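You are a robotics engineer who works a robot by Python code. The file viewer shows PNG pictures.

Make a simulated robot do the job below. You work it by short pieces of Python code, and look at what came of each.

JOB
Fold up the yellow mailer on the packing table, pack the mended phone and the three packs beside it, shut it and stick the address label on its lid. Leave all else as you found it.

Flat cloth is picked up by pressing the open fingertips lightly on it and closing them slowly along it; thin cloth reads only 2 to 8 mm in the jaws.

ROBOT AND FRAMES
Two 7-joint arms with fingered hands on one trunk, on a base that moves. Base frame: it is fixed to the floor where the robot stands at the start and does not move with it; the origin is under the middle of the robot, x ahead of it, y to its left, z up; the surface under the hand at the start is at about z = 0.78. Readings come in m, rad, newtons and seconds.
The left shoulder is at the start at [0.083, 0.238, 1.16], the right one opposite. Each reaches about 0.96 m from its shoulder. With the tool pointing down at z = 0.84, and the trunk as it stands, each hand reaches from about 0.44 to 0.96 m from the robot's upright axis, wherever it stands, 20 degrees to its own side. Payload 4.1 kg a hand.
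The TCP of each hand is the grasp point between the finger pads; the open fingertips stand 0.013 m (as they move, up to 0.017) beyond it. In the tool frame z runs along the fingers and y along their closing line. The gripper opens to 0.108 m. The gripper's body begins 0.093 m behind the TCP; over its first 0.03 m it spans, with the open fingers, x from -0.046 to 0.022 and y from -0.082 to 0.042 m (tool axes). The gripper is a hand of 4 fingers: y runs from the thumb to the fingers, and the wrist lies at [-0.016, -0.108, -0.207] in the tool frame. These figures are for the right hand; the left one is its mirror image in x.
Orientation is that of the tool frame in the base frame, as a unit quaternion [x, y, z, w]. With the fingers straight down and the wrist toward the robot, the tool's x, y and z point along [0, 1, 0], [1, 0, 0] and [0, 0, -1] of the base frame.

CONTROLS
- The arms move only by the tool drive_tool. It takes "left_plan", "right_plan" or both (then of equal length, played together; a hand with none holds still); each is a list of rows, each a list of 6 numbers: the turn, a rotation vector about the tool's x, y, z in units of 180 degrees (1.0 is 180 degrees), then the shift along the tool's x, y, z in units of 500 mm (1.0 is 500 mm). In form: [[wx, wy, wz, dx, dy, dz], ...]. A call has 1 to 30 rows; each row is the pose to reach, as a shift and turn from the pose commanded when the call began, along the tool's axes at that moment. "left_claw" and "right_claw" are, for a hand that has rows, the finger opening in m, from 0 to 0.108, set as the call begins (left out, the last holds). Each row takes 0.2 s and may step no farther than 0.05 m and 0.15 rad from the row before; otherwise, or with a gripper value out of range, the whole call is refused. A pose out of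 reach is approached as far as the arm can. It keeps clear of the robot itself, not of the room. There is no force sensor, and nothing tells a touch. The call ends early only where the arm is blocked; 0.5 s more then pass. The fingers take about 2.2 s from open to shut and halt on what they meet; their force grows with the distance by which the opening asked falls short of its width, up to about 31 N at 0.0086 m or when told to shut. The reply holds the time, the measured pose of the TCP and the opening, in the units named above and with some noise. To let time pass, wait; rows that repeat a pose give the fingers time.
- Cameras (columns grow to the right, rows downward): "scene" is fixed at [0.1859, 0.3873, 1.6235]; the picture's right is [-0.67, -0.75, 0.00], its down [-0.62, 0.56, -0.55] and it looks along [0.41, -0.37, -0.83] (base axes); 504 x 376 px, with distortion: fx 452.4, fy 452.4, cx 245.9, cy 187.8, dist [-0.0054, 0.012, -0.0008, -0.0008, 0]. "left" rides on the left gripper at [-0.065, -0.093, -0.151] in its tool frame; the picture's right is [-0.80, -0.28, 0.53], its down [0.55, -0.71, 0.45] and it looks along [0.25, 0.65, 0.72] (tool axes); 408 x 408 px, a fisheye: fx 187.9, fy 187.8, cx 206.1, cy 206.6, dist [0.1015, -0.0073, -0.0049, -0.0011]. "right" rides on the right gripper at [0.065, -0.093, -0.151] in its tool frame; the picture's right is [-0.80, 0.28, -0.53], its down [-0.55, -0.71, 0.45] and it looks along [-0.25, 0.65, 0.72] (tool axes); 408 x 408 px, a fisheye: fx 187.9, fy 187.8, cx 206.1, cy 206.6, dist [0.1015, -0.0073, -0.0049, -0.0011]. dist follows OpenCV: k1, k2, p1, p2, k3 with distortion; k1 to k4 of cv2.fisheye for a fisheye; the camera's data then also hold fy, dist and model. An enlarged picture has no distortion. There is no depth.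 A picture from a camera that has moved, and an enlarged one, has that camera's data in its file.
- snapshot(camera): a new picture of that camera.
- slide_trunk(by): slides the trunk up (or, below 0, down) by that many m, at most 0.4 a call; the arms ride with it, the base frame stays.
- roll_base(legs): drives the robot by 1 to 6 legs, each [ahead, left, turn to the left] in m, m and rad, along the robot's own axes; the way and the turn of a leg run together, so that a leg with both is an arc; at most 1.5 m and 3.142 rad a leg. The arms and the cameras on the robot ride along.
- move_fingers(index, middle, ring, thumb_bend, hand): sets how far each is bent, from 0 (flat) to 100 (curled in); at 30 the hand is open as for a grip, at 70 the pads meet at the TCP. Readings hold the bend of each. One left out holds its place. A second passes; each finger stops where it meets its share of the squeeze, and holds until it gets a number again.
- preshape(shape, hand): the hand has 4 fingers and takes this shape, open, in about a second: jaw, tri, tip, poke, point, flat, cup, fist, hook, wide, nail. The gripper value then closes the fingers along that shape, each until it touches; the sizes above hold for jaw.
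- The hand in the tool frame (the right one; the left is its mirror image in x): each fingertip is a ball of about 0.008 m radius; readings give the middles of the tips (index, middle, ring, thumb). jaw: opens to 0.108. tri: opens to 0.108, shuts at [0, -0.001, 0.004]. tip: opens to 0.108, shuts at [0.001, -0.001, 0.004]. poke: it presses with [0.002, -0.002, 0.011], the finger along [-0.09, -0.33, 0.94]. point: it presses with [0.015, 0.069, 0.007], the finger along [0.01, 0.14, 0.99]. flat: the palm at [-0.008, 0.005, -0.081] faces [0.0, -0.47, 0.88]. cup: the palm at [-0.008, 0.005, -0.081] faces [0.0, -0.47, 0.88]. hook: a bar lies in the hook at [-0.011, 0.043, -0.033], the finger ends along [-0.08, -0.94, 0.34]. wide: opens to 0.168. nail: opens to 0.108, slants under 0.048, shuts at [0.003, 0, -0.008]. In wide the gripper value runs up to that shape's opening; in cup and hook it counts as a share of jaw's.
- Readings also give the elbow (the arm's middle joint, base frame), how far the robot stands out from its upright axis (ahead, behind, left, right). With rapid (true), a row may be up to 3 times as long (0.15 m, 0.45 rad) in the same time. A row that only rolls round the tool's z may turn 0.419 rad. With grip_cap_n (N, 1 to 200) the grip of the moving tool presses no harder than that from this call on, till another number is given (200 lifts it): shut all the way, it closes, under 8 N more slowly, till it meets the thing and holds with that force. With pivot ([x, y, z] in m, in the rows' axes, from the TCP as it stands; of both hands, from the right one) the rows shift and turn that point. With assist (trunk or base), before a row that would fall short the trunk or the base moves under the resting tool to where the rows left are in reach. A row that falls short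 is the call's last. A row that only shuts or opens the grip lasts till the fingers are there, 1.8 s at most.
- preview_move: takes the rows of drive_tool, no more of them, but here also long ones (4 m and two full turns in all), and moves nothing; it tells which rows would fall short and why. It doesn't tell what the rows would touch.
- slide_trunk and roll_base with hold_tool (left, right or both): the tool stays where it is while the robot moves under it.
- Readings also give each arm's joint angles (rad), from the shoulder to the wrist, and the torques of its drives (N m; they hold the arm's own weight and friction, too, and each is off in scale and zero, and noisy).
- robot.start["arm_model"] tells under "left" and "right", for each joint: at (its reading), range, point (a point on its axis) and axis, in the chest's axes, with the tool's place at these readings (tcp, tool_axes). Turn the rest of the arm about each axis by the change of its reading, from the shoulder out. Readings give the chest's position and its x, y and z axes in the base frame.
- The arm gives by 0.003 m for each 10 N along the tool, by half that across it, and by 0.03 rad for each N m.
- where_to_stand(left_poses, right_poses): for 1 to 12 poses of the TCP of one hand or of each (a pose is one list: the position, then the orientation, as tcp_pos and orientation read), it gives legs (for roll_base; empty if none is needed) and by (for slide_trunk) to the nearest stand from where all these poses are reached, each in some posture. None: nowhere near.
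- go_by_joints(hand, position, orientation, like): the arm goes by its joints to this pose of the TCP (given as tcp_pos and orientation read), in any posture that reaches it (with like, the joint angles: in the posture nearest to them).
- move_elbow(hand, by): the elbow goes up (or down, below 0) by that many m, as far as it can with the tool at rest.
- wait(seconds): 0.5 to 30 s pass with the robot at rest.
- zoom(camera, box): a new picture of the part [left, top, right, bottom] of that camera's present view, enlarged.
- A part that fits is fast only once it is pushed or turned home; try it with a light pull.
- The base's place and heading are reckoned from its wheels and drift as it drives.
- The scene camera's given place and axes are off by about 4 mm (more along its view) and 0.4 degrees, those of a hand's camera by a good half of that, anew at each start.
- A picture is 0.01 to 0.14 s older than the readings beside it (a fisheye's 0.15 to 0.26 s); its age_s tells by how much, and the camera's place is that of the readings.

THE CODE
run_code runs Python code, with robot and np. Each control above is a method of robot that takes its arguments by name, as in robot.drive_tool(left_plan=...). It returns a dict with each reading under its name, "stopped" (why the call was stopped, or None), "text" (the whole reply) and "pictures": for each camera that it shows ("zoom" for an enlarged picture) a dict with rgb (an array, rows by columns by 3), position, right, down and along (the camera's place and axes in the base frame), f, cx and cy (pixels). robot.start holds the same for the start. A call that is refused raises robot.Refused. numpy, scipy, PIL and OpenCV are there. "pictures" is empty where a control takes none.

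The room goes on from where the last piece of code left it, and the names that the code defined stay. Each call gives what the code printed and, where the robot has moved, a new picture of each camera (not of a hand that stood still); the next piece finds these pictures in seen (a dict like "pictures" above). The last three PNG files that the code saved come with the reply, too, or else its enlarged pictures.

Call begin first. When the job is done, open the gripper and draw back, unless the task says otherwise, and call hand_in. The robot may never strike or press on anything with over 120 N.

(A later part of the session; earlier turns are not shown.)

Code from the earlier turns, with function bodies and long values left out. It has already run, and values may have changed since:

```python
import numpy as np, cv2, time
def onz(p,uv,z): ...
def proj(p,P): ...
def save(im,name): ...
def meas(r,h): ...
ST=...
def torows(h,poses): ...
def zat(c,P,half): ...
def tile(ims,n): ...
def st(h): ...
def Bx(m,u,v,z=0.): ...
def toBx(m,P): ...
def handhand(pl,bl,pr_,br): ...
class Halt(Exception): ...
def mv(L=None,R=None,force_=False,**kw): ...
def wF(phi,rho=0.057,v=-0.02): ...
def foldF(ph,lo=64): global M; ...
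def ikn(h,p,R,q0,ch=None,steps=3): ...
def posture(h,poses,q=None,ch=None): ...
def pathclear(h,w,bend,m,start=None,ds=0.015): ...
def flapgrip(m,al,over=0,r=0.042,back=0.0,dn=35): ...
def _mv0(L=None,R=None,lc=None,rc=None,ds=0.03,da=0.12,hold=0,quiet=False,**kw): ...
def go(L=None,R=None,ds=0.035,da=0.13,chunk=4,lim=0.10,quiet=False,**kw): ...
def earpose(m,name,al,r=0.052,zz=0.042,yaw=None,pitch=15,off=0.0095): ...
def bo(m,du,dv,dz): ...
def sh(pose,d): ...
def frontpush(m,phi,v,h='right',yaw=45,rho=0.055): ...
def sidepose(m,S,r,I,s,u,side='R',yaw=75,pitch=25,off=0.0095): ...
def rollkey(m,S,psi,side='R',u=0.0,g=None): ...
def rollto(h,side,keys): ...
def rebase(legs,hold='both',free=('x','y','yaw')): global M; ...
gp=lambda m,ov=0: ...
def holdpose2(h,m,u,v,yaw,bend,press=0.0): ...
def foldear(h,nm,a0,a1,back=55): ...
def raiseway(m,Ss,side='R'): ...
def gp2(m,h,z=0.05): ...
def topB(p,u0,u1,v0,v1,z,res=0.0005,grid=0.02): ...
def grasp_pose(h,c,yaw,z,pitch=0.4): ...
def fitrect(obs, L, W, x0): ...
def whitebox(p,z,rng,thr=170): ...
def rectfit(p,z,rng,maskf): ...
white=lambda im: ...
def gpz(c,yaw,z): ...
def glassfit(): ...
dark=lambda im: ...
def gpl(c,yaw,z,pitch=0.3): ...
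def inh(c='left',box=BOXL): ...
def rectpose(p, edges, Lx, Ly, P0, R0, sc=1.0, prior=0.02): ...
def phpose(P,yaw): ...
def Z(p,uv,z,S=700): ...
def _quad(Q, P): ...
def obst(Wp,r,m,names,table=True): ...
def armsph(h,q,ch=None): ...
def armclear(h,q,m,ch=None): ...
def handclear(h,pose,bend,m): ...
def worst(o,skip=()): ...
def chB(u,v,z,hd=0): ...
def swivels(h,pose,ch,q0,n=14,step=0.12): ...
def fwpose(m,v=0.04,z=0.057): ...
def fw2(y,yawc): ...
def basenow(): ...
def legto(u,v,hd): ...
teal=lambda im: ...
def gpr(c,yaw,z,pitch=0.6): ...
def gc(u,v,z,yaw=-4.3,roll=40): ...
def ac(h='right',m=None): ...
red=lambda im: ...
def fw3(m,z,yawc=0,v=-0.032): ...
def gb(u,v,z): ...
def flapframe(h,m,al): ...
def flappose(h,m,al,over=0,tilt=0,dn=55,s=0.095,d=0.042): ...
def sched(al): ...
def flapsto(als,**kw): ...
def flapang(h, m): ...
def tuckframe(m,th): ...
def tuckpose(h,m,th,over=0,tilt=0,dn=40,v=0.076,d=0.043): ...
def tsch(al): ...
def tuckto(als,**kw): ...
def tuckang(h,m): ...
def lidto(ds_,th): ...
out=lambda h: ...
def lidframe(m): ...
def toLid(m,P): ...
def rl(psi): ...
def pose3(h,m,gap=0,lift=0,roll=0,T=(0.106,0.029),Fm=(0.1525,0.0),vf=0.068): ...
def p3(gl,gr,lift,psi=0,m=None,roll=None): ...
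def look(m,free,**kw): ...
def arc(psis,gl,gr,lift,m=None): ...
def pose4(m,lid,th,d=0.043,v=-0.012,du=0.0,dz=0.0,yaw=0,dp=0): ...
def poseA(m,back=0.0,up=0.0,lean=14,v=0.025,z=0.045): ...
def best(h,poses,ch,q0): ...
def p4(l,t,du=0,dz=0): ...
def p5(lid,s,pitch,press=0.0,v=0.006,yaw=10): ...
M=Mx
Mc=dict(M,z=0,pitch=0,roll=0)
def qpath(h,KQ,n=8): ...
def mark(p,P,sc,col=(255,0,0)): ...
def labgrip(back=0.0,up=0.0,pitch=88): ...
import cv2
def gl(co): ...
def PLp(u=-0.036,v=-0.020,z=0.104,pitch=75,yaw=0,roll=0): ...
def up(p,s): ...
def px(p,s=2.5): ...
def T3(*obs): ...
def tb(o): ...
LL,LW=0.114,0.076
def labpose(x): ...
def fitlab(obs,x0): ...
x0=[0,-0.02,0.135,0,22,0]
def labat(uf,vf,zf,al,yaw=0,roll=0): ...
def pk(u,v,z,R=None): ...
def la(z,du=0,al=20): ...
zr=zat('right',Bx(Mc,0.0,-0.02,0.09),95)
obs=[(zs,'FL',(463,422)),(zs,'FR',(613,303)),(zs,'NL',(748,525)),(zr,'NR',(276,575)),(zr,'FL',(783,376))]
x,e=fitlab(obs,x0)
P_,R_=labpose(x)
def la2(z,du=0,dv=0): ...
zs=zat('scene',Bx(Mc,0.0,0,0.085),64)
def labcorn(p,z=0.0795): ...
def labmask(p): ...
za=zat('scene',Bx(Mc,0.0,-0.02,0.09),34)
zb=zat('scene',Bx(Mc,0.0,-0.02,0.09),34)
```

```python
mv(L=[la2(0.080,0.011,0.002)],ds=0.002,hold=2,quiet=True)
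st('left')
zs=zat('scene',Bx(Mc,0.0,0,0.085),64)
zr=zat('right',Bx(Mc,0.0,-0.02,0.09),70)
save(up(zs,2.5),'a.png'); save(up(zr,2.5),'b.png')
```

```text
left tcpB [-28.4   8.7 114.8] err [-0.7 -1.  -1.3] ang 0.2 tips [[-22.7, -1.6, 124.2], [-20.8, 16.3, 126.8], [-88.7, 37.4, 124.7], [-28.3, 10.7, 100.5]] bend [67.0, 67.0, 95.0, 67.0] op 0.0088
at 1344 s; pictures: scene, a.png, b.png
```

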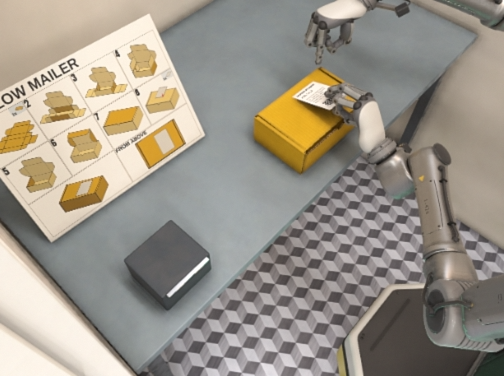

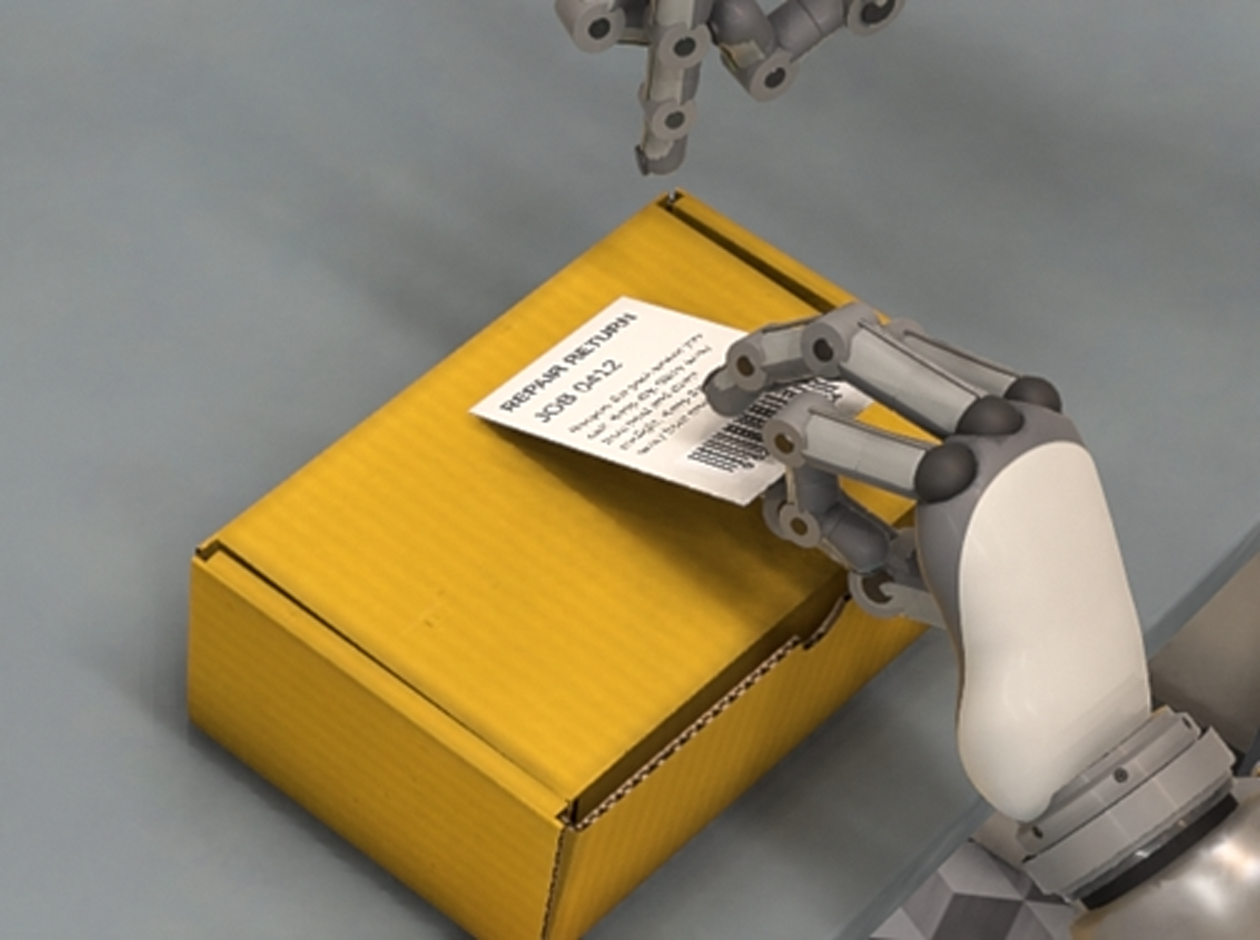

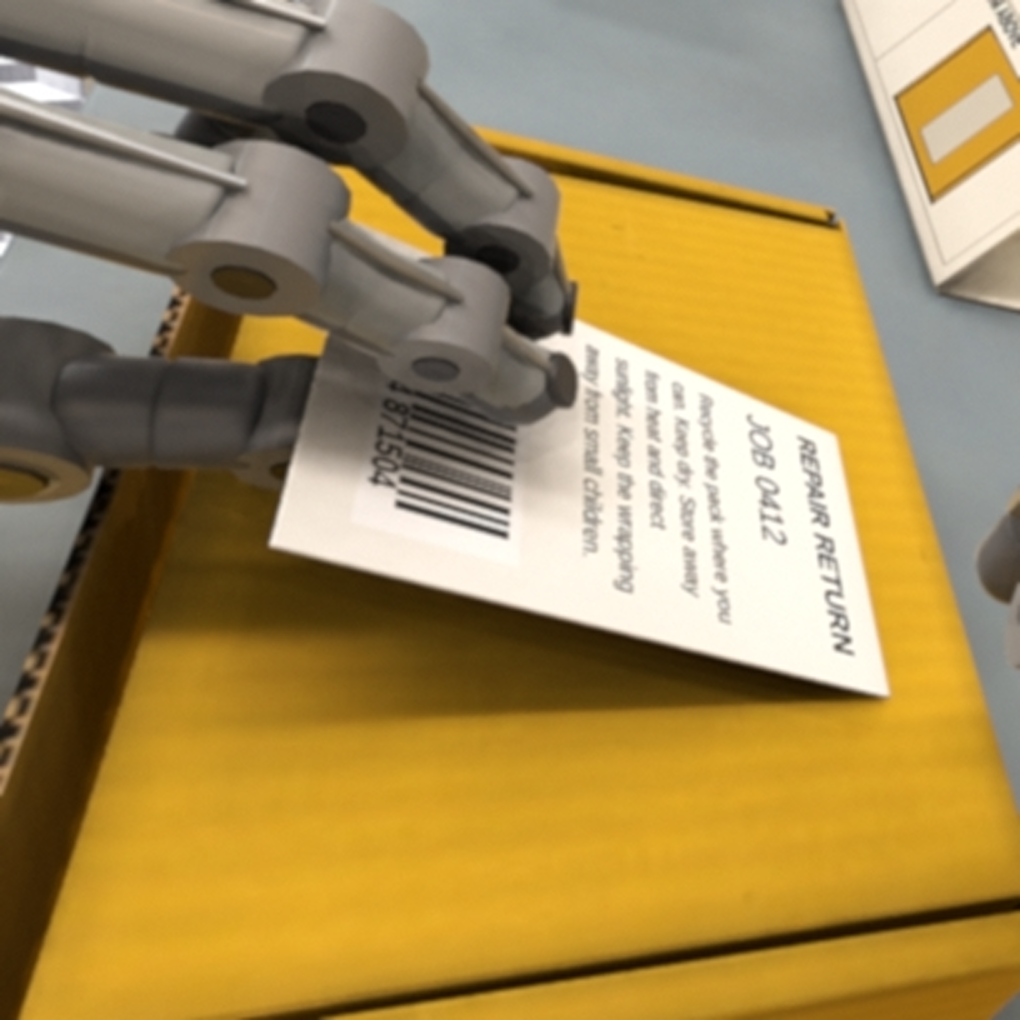

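```python
def labmeas(pr=True):
    p=zat('scene',Bx(Mc,0.0,-0.02,0.085),40)
    im=cv2.GaussianBlur(p['rgb'],(0,0),0.8).astype(float)
    m=((im[...,2]>105)&(im[...,0]>150)&(im[...,0]-im[...,2]<70)&(im[...,0]>=im[...,2]+3)).astype(np.uint8)
    m=cv2.morphologyEx(m,cv2.MORPH_CLOSE,np.ones((7,7),np.uint8))
    n,lb,stt,_=cv2.connectedComponentsWithStats(m)
    c=np.ravel(proj(p,Bx(Mc,0.025,0.005,0.088)))[:2].round().astype(int)
    k=lb[c[1],c[0]]
    ys,xs=np.nonzero(lb==k)
    i=np.argmin(xs+0.0*ys); FLp=(xs[i]-1.0,ys[xs<=xs[i]+0].mean())
    sel=xs<np.ravel(proj(p,Bx(Mc,0.035,-0.075,0.08)))[0]
    j=np.argmin(ys[sel]); y0=ys[sel][j]; FRp=(xs[sel][ys[sel]==y0].mean(),y0-0.7)
    a=np.ravel(toBx(Mc,onz(p,FLp,0.78+0.0795)))*1000; b=np.ravel(toBx(Mc,onz(p,FRp,0.78+0.0795)))*1000
    mid=(a+b)/2; yaw=np.degrees(np.arctan2(b[0]-a[0],a[1]-b[1]))
    if pr: print('FL',a[:2].round(1),'FR',b[:2].round(1),'far mid',mid[:2].round(1),'yaw %.1f width %.1f'%(yaw,np.linalg.norm(a-b)))
    out=p['rgb'].copy()
    for q_ in (FLp,FRp): cv2.circle(out,(int(round(q_[0])),int(round(q_[1]))),3,(255,0,0),1)
    T_=np.array([np.ravel(proj(p,Bx(Mc,u,v,z)))[:2] for u,v,z in [(0.0575,0.017,0.0795),(0.0575,-0.059,0.0795),(-0.0565,-0.059,0.076),(-0.0565,0.017,0.076)]])
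    cv2.polylines(out,[(T_*16).round().astype(np.int32)],True,(0,0,255),1,cv2.LINE_AA,4)
    return mid[:2],yaw,out
mid,yaw,o=labmeas(); save(up({'rgb':o},2),'a.png')
obs=[(zs,'FL',(468,411)),(zs,'FR',(622,296)),(zs,'NL',(744,506)),(zr,'NR',(269,545)),(zr,'FR',(889,697)),(zr,'FL',(835,435))]
x,e=fitlab(obs,x0); P_,R_=labpose(x)
print((x[:3]*1000).round(1),x[3:].round(1),'far',(np.array(toBx(Mc,P_+R_@np.array([LL/2,0,0])))*1000).round(1),e.round(1))
```

```text
FL [55.7 10.5] FR [ 53.9 -64.3] far mid [ 54.8 -26.9] yaw -1.4 width 74.8
[  3.9 -25.7  98.6] [-0.7 19.9 -0.8] far [ 57.5 -26.4  79.2] [-1.8  0.1 -1.9 -1.5 -0.  -1.1 -1.9 -0.3 -0.4  0.7 -1.   0.8]
at 1344 s; pictures: a.png
```

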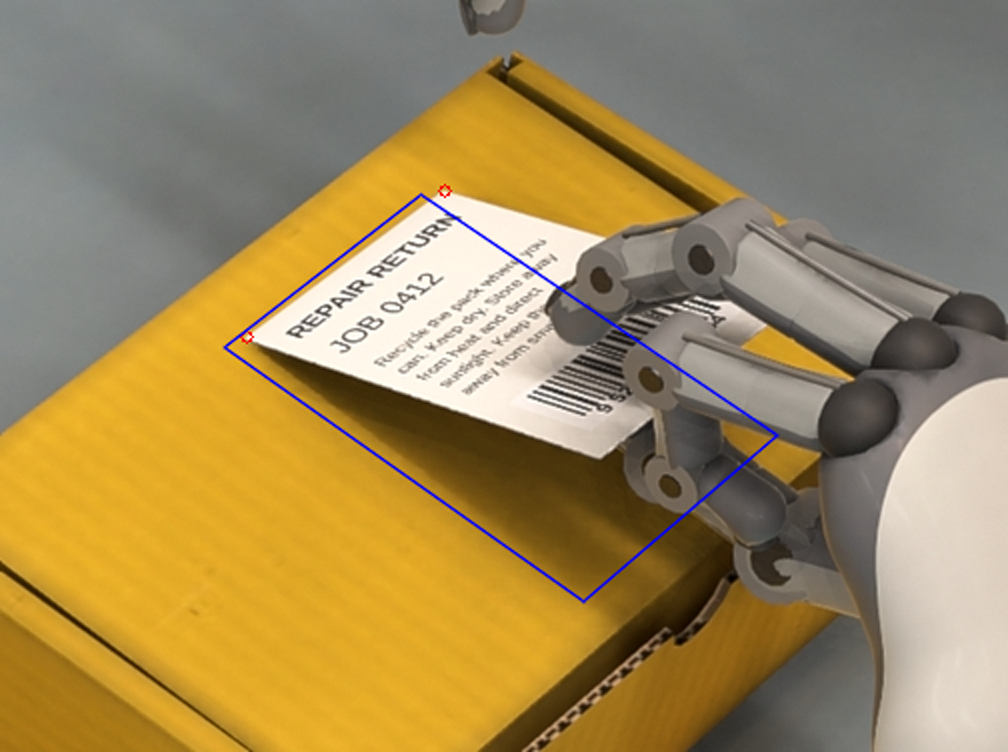

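```python
def both(Ls,Rs,**kw):
    a=dict(kw); a['left_plan']=torows('left',Ls); a['right_plan']=torows('right',Rs)
    r=robot.drive_tool(**a); ST.last=r; ST.cmd['left']=Ls[-1]; ST.cmd['right']=Rs[-1]
    if r['stopped']: print('STOP',r['stopped'])
    return r
mv(R=[pk(0.045,-0.04,0.12),pk(0.042,-0.026,0.103),pk(0.042,-0.026,0.097)],ds=0.008,hold=2,quiet=True)
st('right')
print(handhand(ST.cmd['left'],[67,67,95,67],pk(0.042,-0.026,0.088),[71,93,95,100]))
m0,y0_,o0=labmeas()
L0=la2(0.080,0.011,0.002); L1=la2(0.080,-0.002,0.002)
dn=pk(0.042,-0.026,0.0905); upp=pk(0.042,-0.026,0.104)
both([L0,L0,L1,L1,L1,L1],[dn,dn,dn,dn,upp,upp])
st('left'); st('right')
m1,y1_,o1=labmeas()
save(tile([up({'rgb':o0},1.4),up({'rgb':o1},1.4)],2),'a.png')
```

```text
right tcpB [44.5  1.  99.9] err [0.4 1.3 0.3] ang 0.4 tips [[42.5, 3.8, 97.6], [50.2, -25.3, 145.2], [63.1, -38.4, 147.9], [36.5, -15.0, 140.9]] bend [71.0, 93.0, 95.0, 100.0] op 0.0
('iT', 'tB', 36)
FL [55.7 10.5] FR [ 53.8 -64.5] far mid [ 54.7 -27. ] yaw -1.5 width 75.0
left tcpB [-41.7   8.7 115.8] err [-1.1 -1.4 -0.3] ang 0.1 tips [[-36.1, -1.5, 125.2], [-34.1, 16.3, 127.8], [-101.9, 37.6, 125.8], [-42.3, 10.4, 103.0]] bend [67.0, 67.0, 95.0, 66.0] op 0.0111
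right tcpB [ 44.1   0.6 106. ] err [ 0.   1.  -0.6] ang 0.4 tips [[42.8, 3.8, 103.8], [49.7, -25.6, 151.3], [62.7, -38.8, 154.0], [36.1, -15.4, 147.0]] bend [71.0, 93.0, 95.0, 100.0] op 0.0
FL [55.7 10.5] FR [ 53.9 -64.3] far mid [ 54.8 -26.9] yaw -1.4 width 74.8
at 1348 s; pictures: scene, right, left, a.png
```

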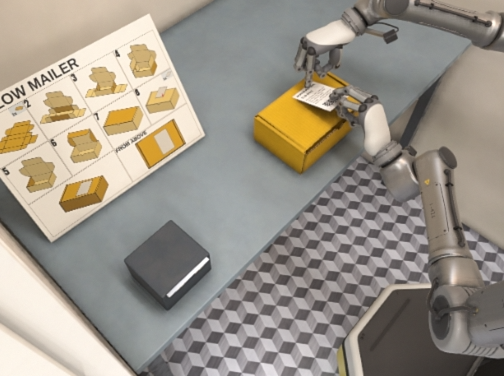

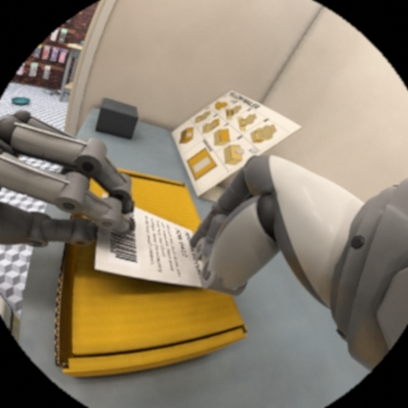

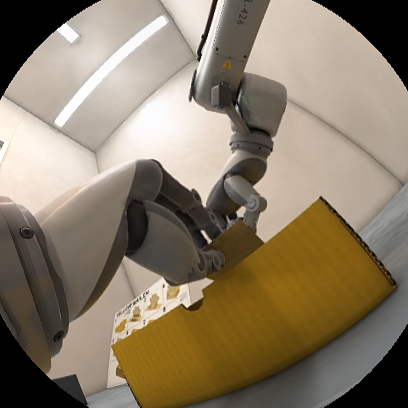

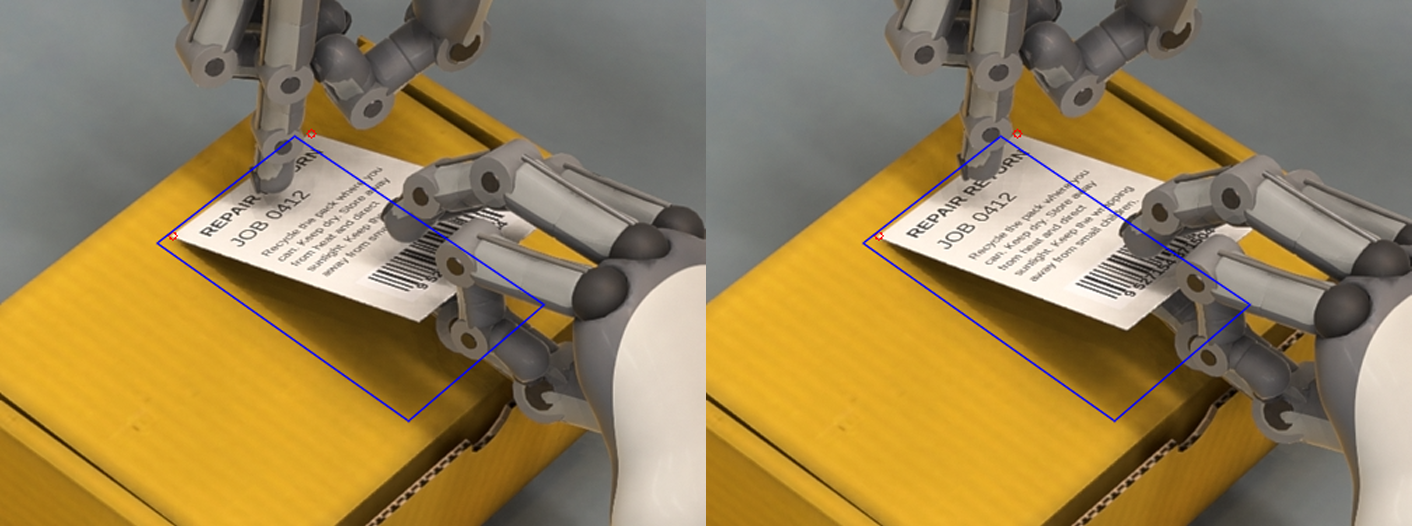

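```python
mv(R=[pk(0.044,-0.03,0.112)],ds=0.01,quiet=True)
mv(L=[la2(0.080,0.001,0.002)],ds=0.001,hold=2,quiet=True)
st('left')
m0,y0_,o0=labmeas()
mv(L=[la2(0.080,0.001,0.006)],ds=0.001,hold=2,quiet=True)
st('left')
m1,y1_,o1=labmeas()
save(tile([up({'rgb':o0},1.4),up({'rgb':o1},1.4)],2),'a.png')
```

```text
left tcpB [-38.8   7.  116.6] err [-1.2 -3.   0.5] ang 0.2 tips [[-33.2, -3.2, 126.0], [-31.3, 14.7, 128.6], [-99.1, 35.7, 126.6], [-39.5, 8.7, 103.8]] bend [67.0, 67.0, 95.0, 66.0] op 0.0111
FL [57.9 10.2] FR [ 55.1 -64.2] far mid [ 56.5 -27. ] yaw -2.1 width 74.5
left tcpB [-37.5  12.6 116.1] err [ 0.1 -1.4  0. ] ang 0.2 tips [[-31.8, 2.4, 125.5], [-29.9, 20.3, 128.1], [-97.8, 41.3, 126.1], [-38.1, 14.3, 103.3]] bend [67.0, 67.0, 95.0, 66.0] op 0.0111
FL [59.4 10.8] FR [ 53.3 -63.9] far mid [ 56.4 -26.6] yaw -4.7 width 75.0
at 1351 s; pictures: scene, right, left, a.png
```

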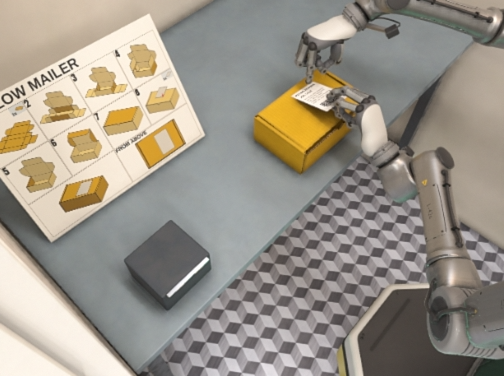

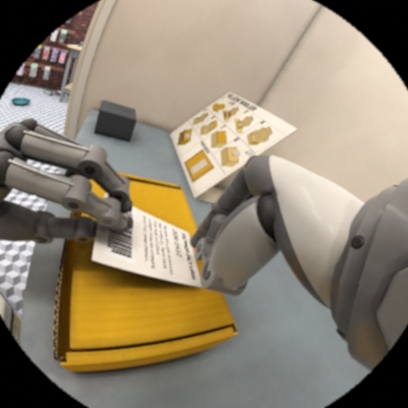

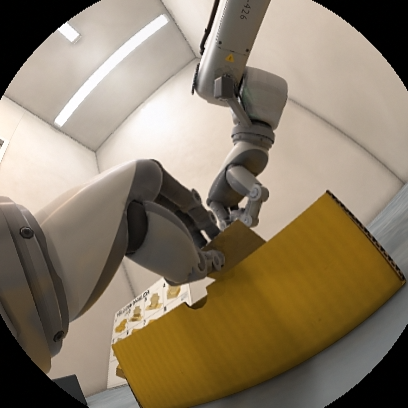

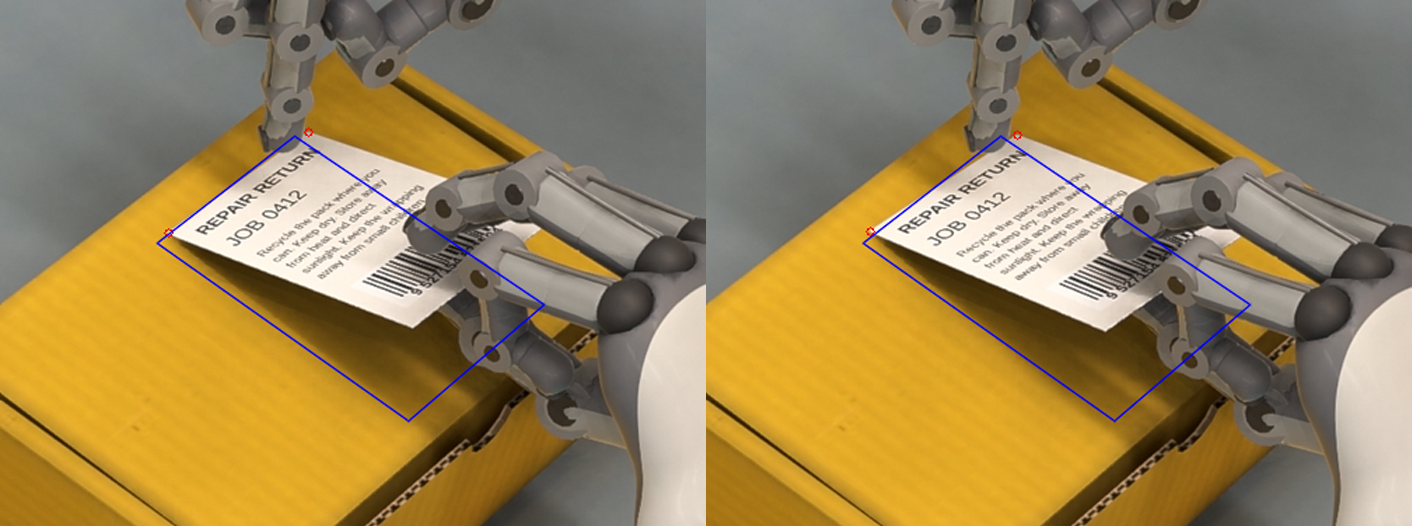

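```python
mv(R=[pk(0.05,-0.05,0.125),pk(0.058,-0.075,0.135)],ds=0.015,quiet=True)
mv(L=[la2(0.078,0.001,0.006)],lc=0.0,hold=4,grip_cap_n=12,quiet=True)
st('left')
m0,y0_,o0=labmeas()
save(up({'rgb':o0},2),'a.png')
```

```text
left tcpB [-38.1  13.1 112.9] err [-0.6 -0.9 -1.2] ang 0.2 tips [[-33.9, 2.6, 114.0], [-34.0, 21.8, 117.2], [-102.4, 41.3, 124.1], [-36.7, 12.7, 105.4]] bend [70.0, 71.0, 98.0, 71.0] op 0.0
FL [64.9  8.3] FR [ 55.4 -60.9] far mid [ 60.1 -26.3] yaw -7.8 width 69.8
at 1354 s; pictures: scene, right, left, a.png
```

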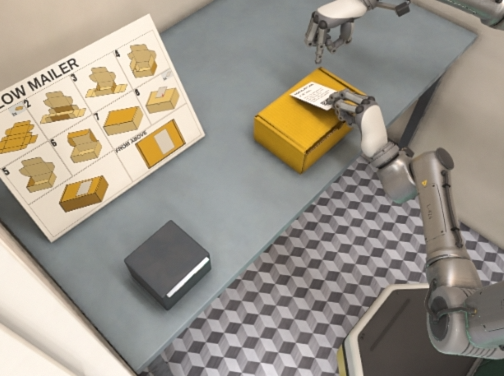

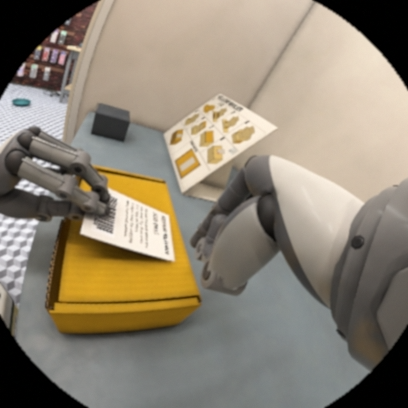

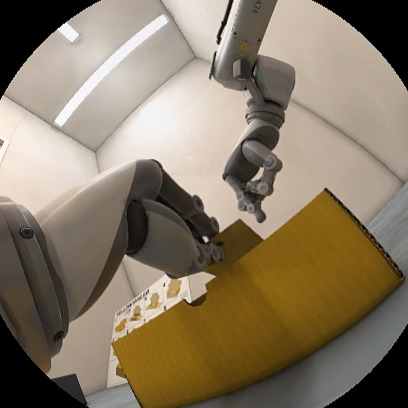

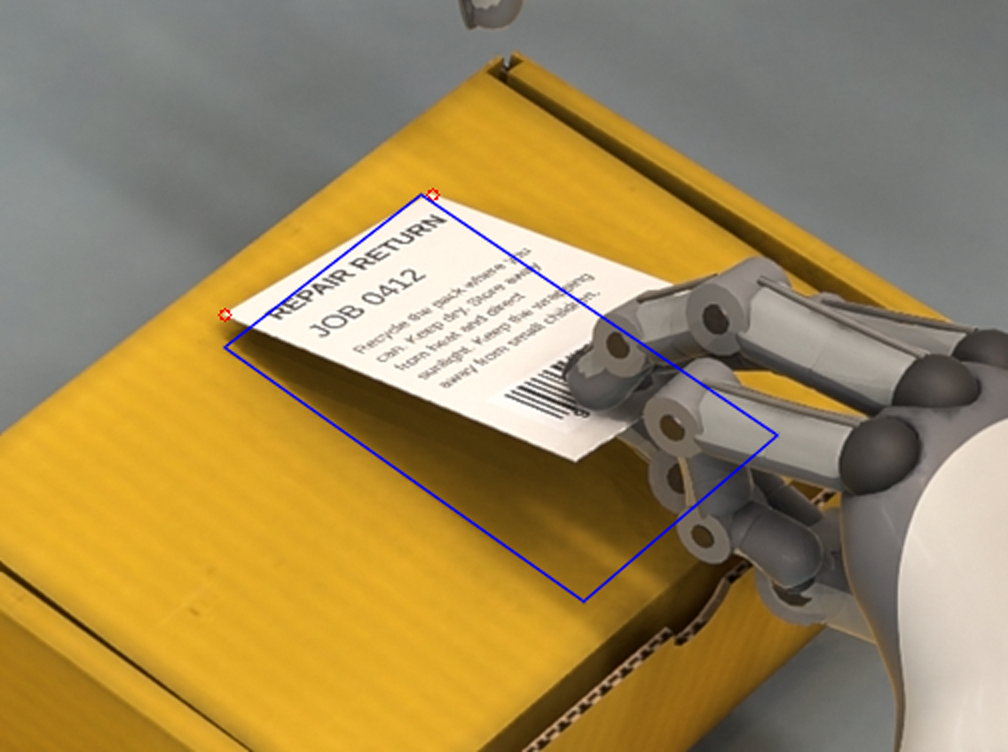

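```python
mv(L=[la2(0.085,0.001,0.006)],ds=0.003,hold=2,quiet=True)
st('left')
zs=zat('scene',Bx(Mc,0.0,0,0.085),64)
zr=zat('right',Bx(Mc,0.0,-0.02,0.09),70)
save(up(zs,2.5),'a.png'); save(up(zr,2.5),'b.png')
```

```text
left tcpB [-36.4  12.7 120.3] err [ 1.2 -1.4 -0.8] ang 0.2 tips [[-31.7, 3.3, 123.4], [-32.4, 21.4, 124.8], [-105.5, 39.9, 135.1], [-35.0, 12.3, 112.8]] bend [71.0, 71.0, 100.0, 71.0] op 0.0
at 1355 s; pictures: scene, left, a.png, b.png
```

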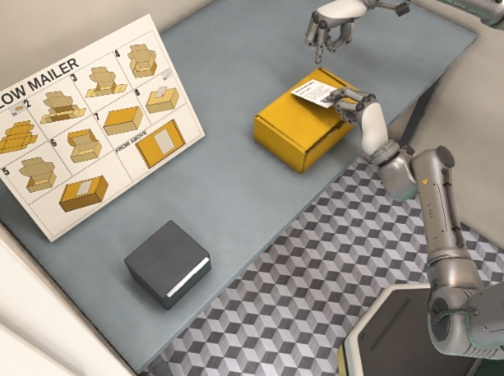

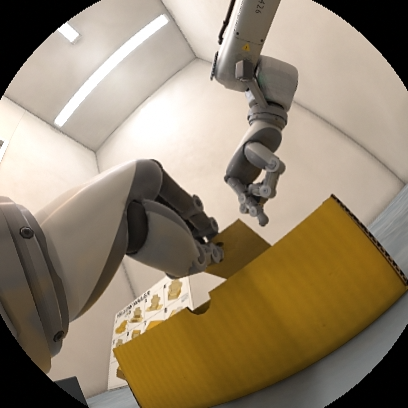

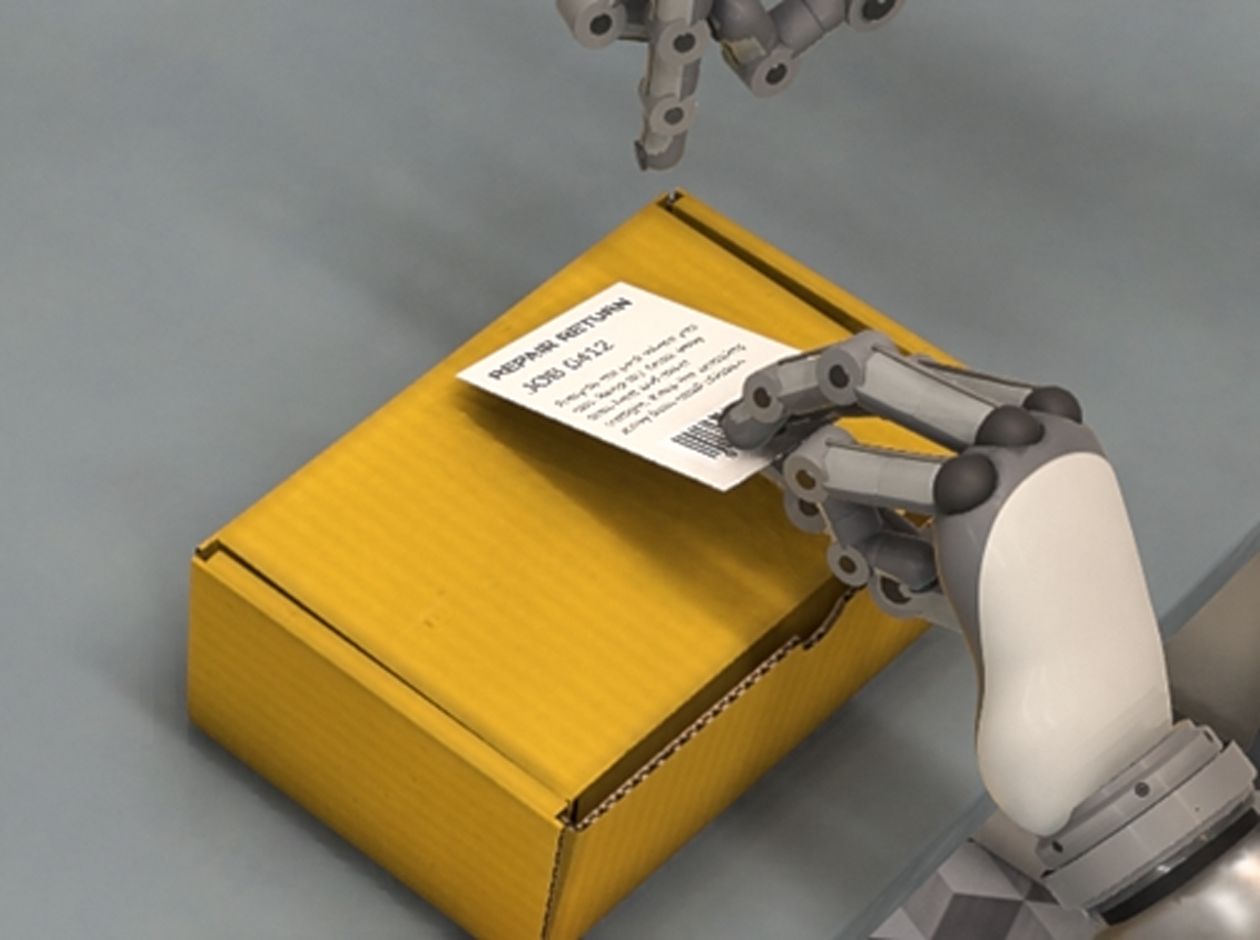

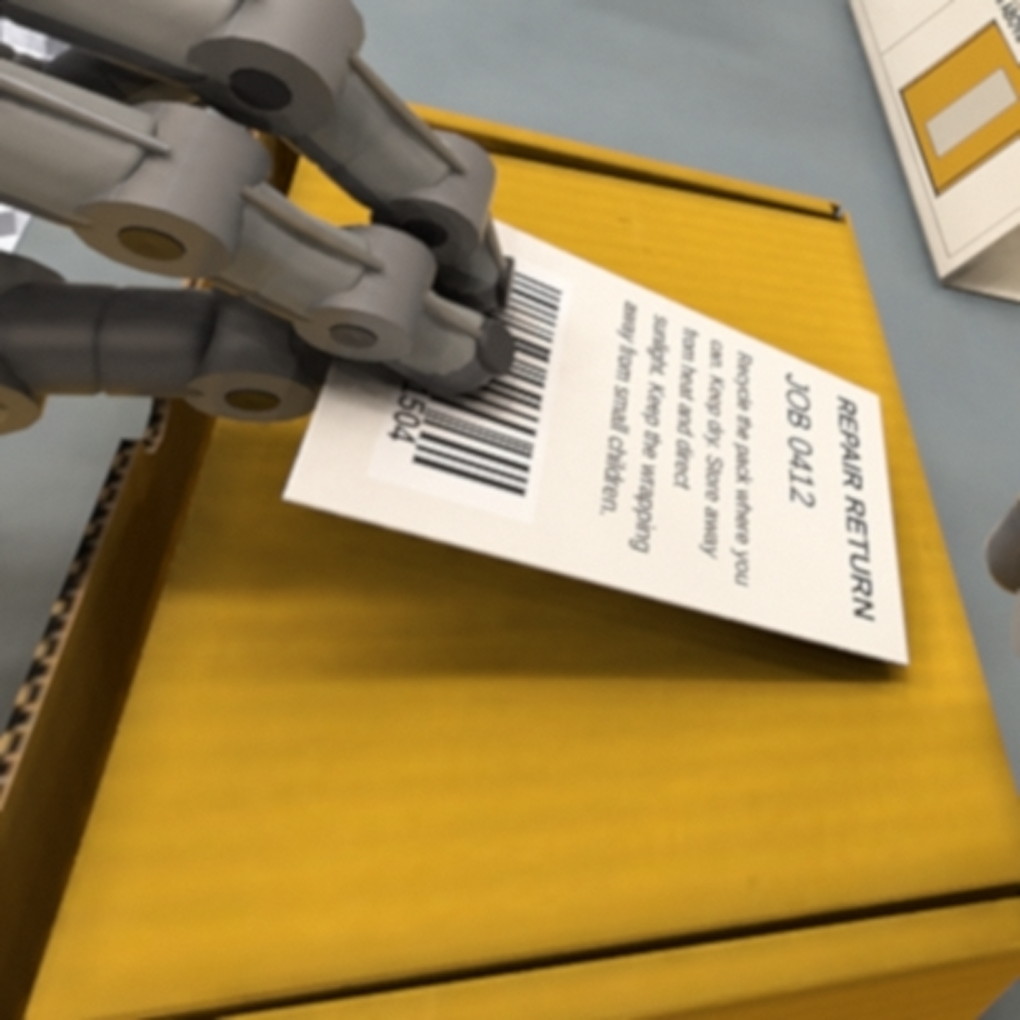

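```python
obs=[(zs,'FL',(455,376)),(zs,'FR',(619,281)),(zs,'NL',(723,492)),(zr,'NR',(282,497)),(zr,'FR',(909,665)),(zr,'FL',(877,396))]
x,e=fitlab(obs,x0); P_,R_=labpose(x)
print((x[:3]*1000).round(1),x[3:].round(1),'far',(np.array(toBx(Mc,P_+R_@np.array([LL/2,0,0])))*1000).round(1),e.round(1))
Pm,Rm=meas(ST.last,'left'); LT=(Rm.T@(P_-Pm), Rm.T@R_)
def lb(z,du=0,dv=0,yaw=0.3,al=19): return labat(0.0598+du,-0.0205+dv,z,al,yaw=yaw,roll=0)
print(handclear('left',lb(0.078),[67,67,100,66],dict(M,lid=97)))
mv(L=[lb(0.088),lb(0.083),lb(0.0785)],ds=0.002,da=0.02,hold=2,quiet=True)
st('left')
m0,y0_,o0=labmeas()
save(up({'rgb':o0},2),'a.png')
```

```text
[  6.8 -22.3 105. ] [-3.2 17.   3.4] far [ 61.2 -25.4  88.4] [-1.9 -0.1 -1.7 -1.6  0.  -0.9 -1.7 -0.2 -0.8  0.5 -0.8  0.9]
{'board': (291, 'mT'), 'strut': (396, 'mT'), 'back': (572, 'iT'), 'rwall': (524, 'cam'), 'lwall': (605, 'fore'), 'disp': (396, 'fore'), 'table': (74, 'fore'), 'box': (7, 'tM')}
left tcpB [-37.7  10.2 112.2] err [-0.8 -1.5 -1.5] ang 0.3 tips [[-32.6, -0.4, 113.7], [-33.1, 18.9, 115.9], [-108.2, 32.6, 128.5], [-36.5, 9.5, 104.7]] bend [70.0, 71.0, 100.0, 71.0] op 0.0
FL [62.5 11.8] FR [ 59.2 -61.1] far mid [ 60.8 -24.6] yaw -2.5 width 73.0
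at 1359 s; pictures: scene, left, a.png
```

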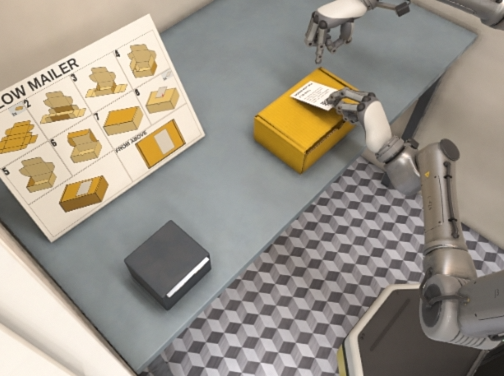

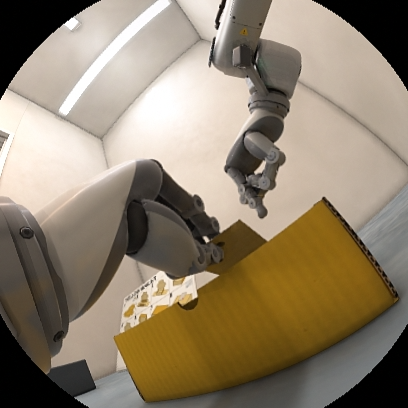

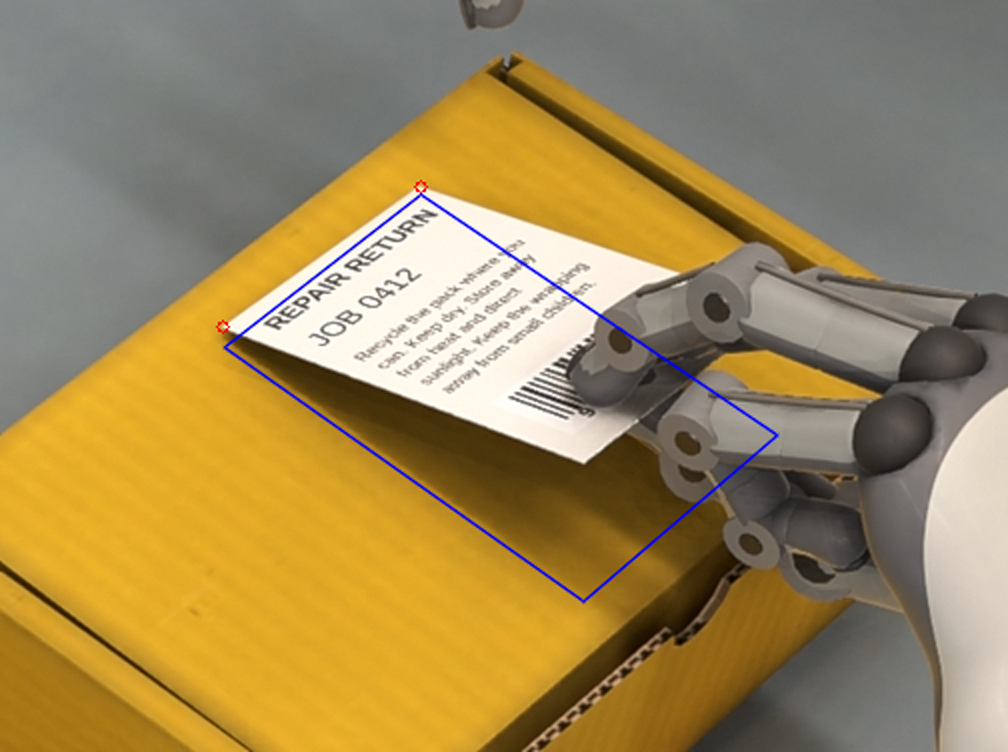

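```python
mv(L=[lb(0.0785)],lc=0.009,hold=5,quiet=True)
st('left')
m0,y0_,o0=labmeas()
zr=zat('right',Bx(Mc,0.0,-0.02,0.09),70)
save(up({'rgb':o0},2),'a.png'); save(up(zr,2),'b.png')
```

```text
left tcpB [-37.7  10.2 112.2] err [-0.8 -1.5 -1.5] ang 0.2 tips [[-30.2, 0.3, 122.5], [-31.1, 18.7, 123.0], [-98.7, 34.0, 122.1], [-38.7, 11.3, 98.5]] bend [67.0, 67.0, 95.0, 66.0] op 0.0094
FL [60.3 13.6] FR [ 58.2 -61.1] far mid [ 59.3 -23.8] yaw -1.6 width 74.7
at 1361 s; pictures: scene, left, a.png, b.png
```

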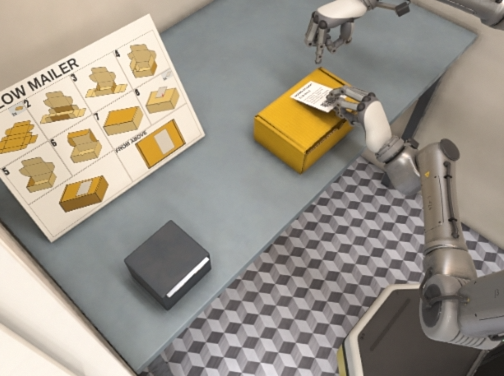

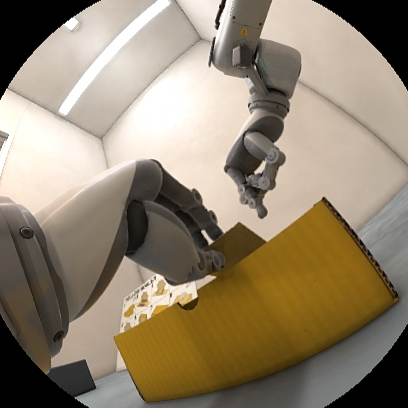

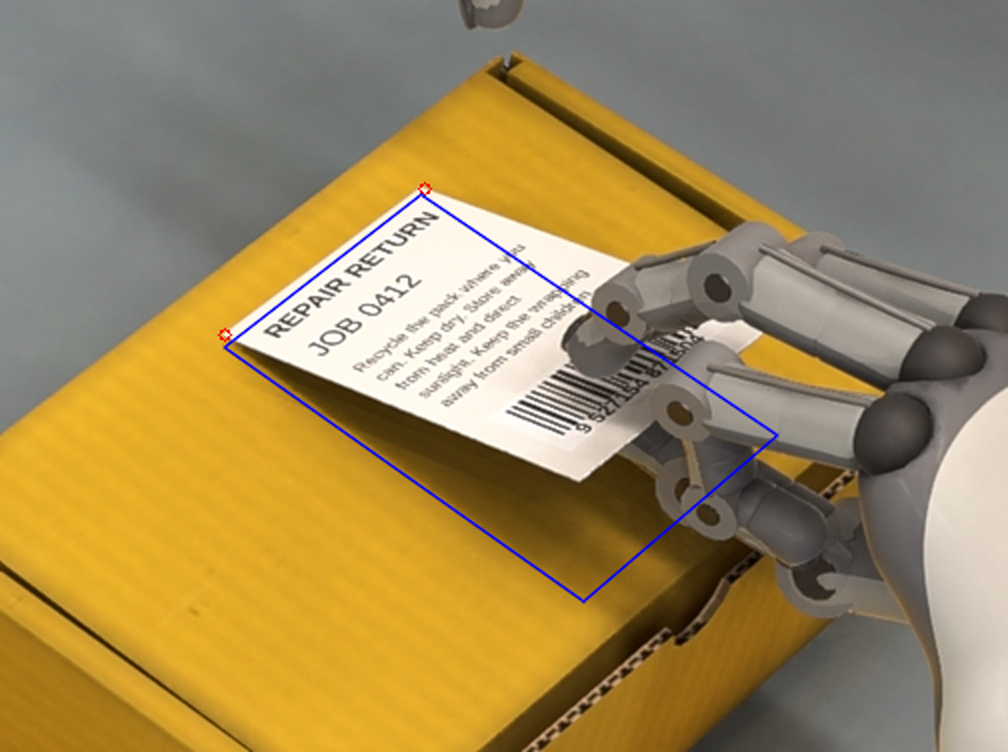

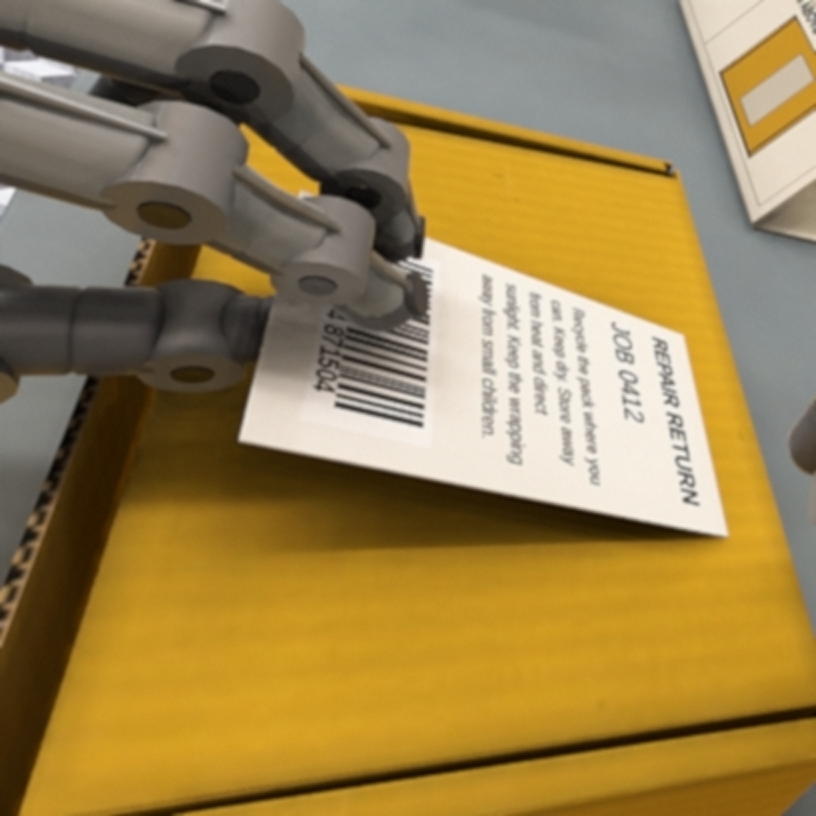

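```python
mv(R=[pk(0.048,-0.04,0.12),pk(0.046,-0.024,0.103),pk(0.046,-0.024,0.0965)],ds=0.008,hold=2,quiet=True)
st('right')
print([handclear('left',lb(0.0805,du),[67,67,95,66],dict(M,lid=97))['box'] for du in (-0.01,-0.02,-0.03,-0.04,-0.05)])
L0=lb(0.0785); L1=lb(0.0795,-0.016); L2=lb(0.081,-0.036); L3=lb(0.083,-0.045)
d1=pk(0.046,-0.024,0.0895); d2=pk(0.046,-0.024,0.0878); d3=pk(0.046,-0.024,0.086)
both([L0,L0,L1,L2,L3,L3,L3],[d1,d1,d1,d2,d3,d3,d3])
st('left'); st('right')
m1,y1_,o1=labmeas()
zr=zat('right',Bx(Mc,0.0,-0.02,0.08),95)
save(up({'rgb':o1},2),'a.png'); save(up(zr,2),'b.png')
```

```text
right tcpB [46.6  1.5 98.9] err [-1.6 -0.  -0.2] ang 0.4 tips [[45.2, 4.7, 96.7], [52.3, -24.6, 144.2], [65.2, -37.8, 147.0], [38.6, -14.4, 139.9]] bend [71.0, 93.0, 95.0, 100.0] op 0.0
[(10, 'tM'), (11, 'tM'), (14, 'tT'), (16, 'tT'), (18, 'tT')]
left tcpB [-83.5  10.7 118.1] err [-1.6 -2.4 -0.1] ang 0.2 tips [[-76.1, 0.9, 128.5], [-77.0, 19.3, 128.9], [-144.6, 34.6, 127.6], [-84.5, 11.6, 104.5]] bend [67.0, 67.0, 95.0, 67.0] op 0.0085
right tcpB [47.6  1.7 89.4] err [-0.5  0.2  0.8] ang 0.4 tips [[46.3, 4.1, 86.9], [53.3, -24.4, 134.7], [66.2, -37.6, 137.5], [39.6, -14.2, 130.4]] bend [71.0, 93.0, 95.0, 100.0] op 0.0
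FL [61.4 13.7] FR [ 45.  -59.9] far mid [ 53.2 -23.1] yaw -12.6 width 75.5
at 1365 s; pictures: scene, right, left, a.png, b.png
```

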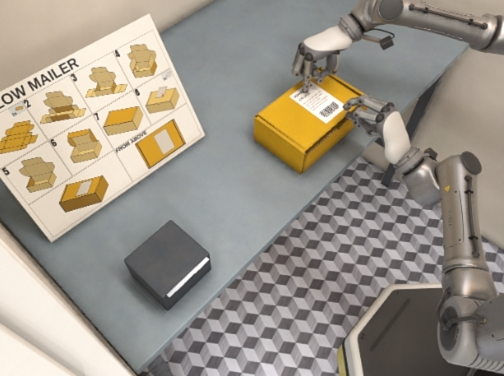

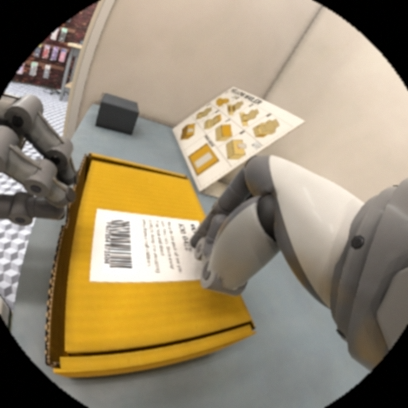

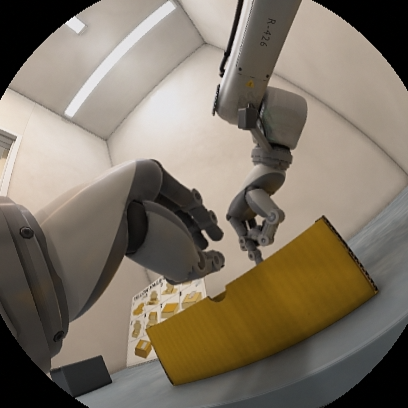

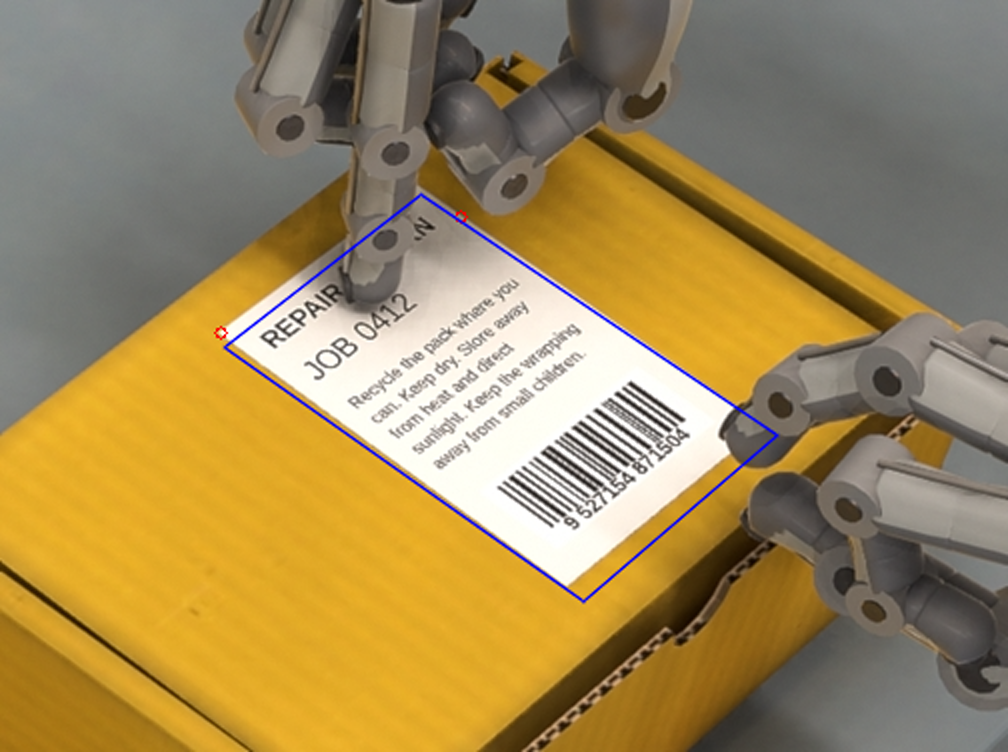

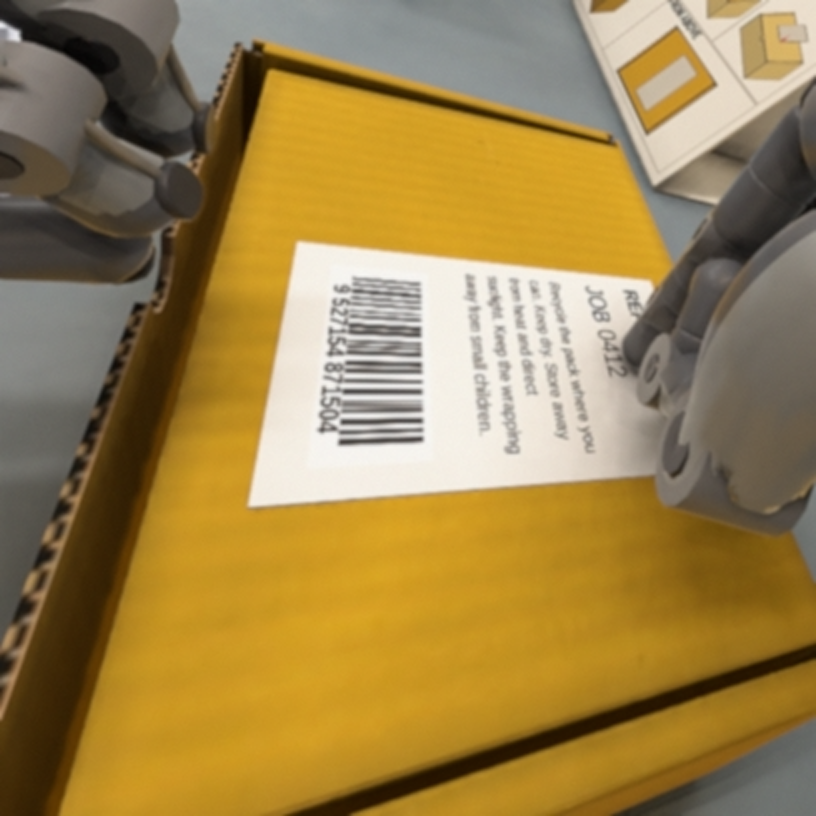

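```python
mv(L=[lb(0.10,-0.075)],ds=0.015,quiet=True)
mv(R=[pk(0.0422,-0.0232,0.0858)],ds=0.001,hold=2,quiet=True)
st('right')
m1,y1_,o2=labmeas()
save(tile([up({'rgb':o1},1.4),up({'rgb':o2},1.4)],2),'a.png')
```

```text
right tcpB [43.1  0.8 88.7] err [-1.3 -1.6  0.3] ang 0.4 tips [[39.0, 1.6, 85.2], [48.8, -25.3, 134.0], [61.7, -38.5, 136.8], [35.1, -15.1, 129.7]] bend [71.0, 93.0, 95.0, 100.0] op 0.0
FL [61.4 13.7] FR [ 38.2 -59.6] far mid [ 49.8 -22.9] yaw -17.6 width 76.9
at 1368 s; pictures: scene, right, left, a.png
```

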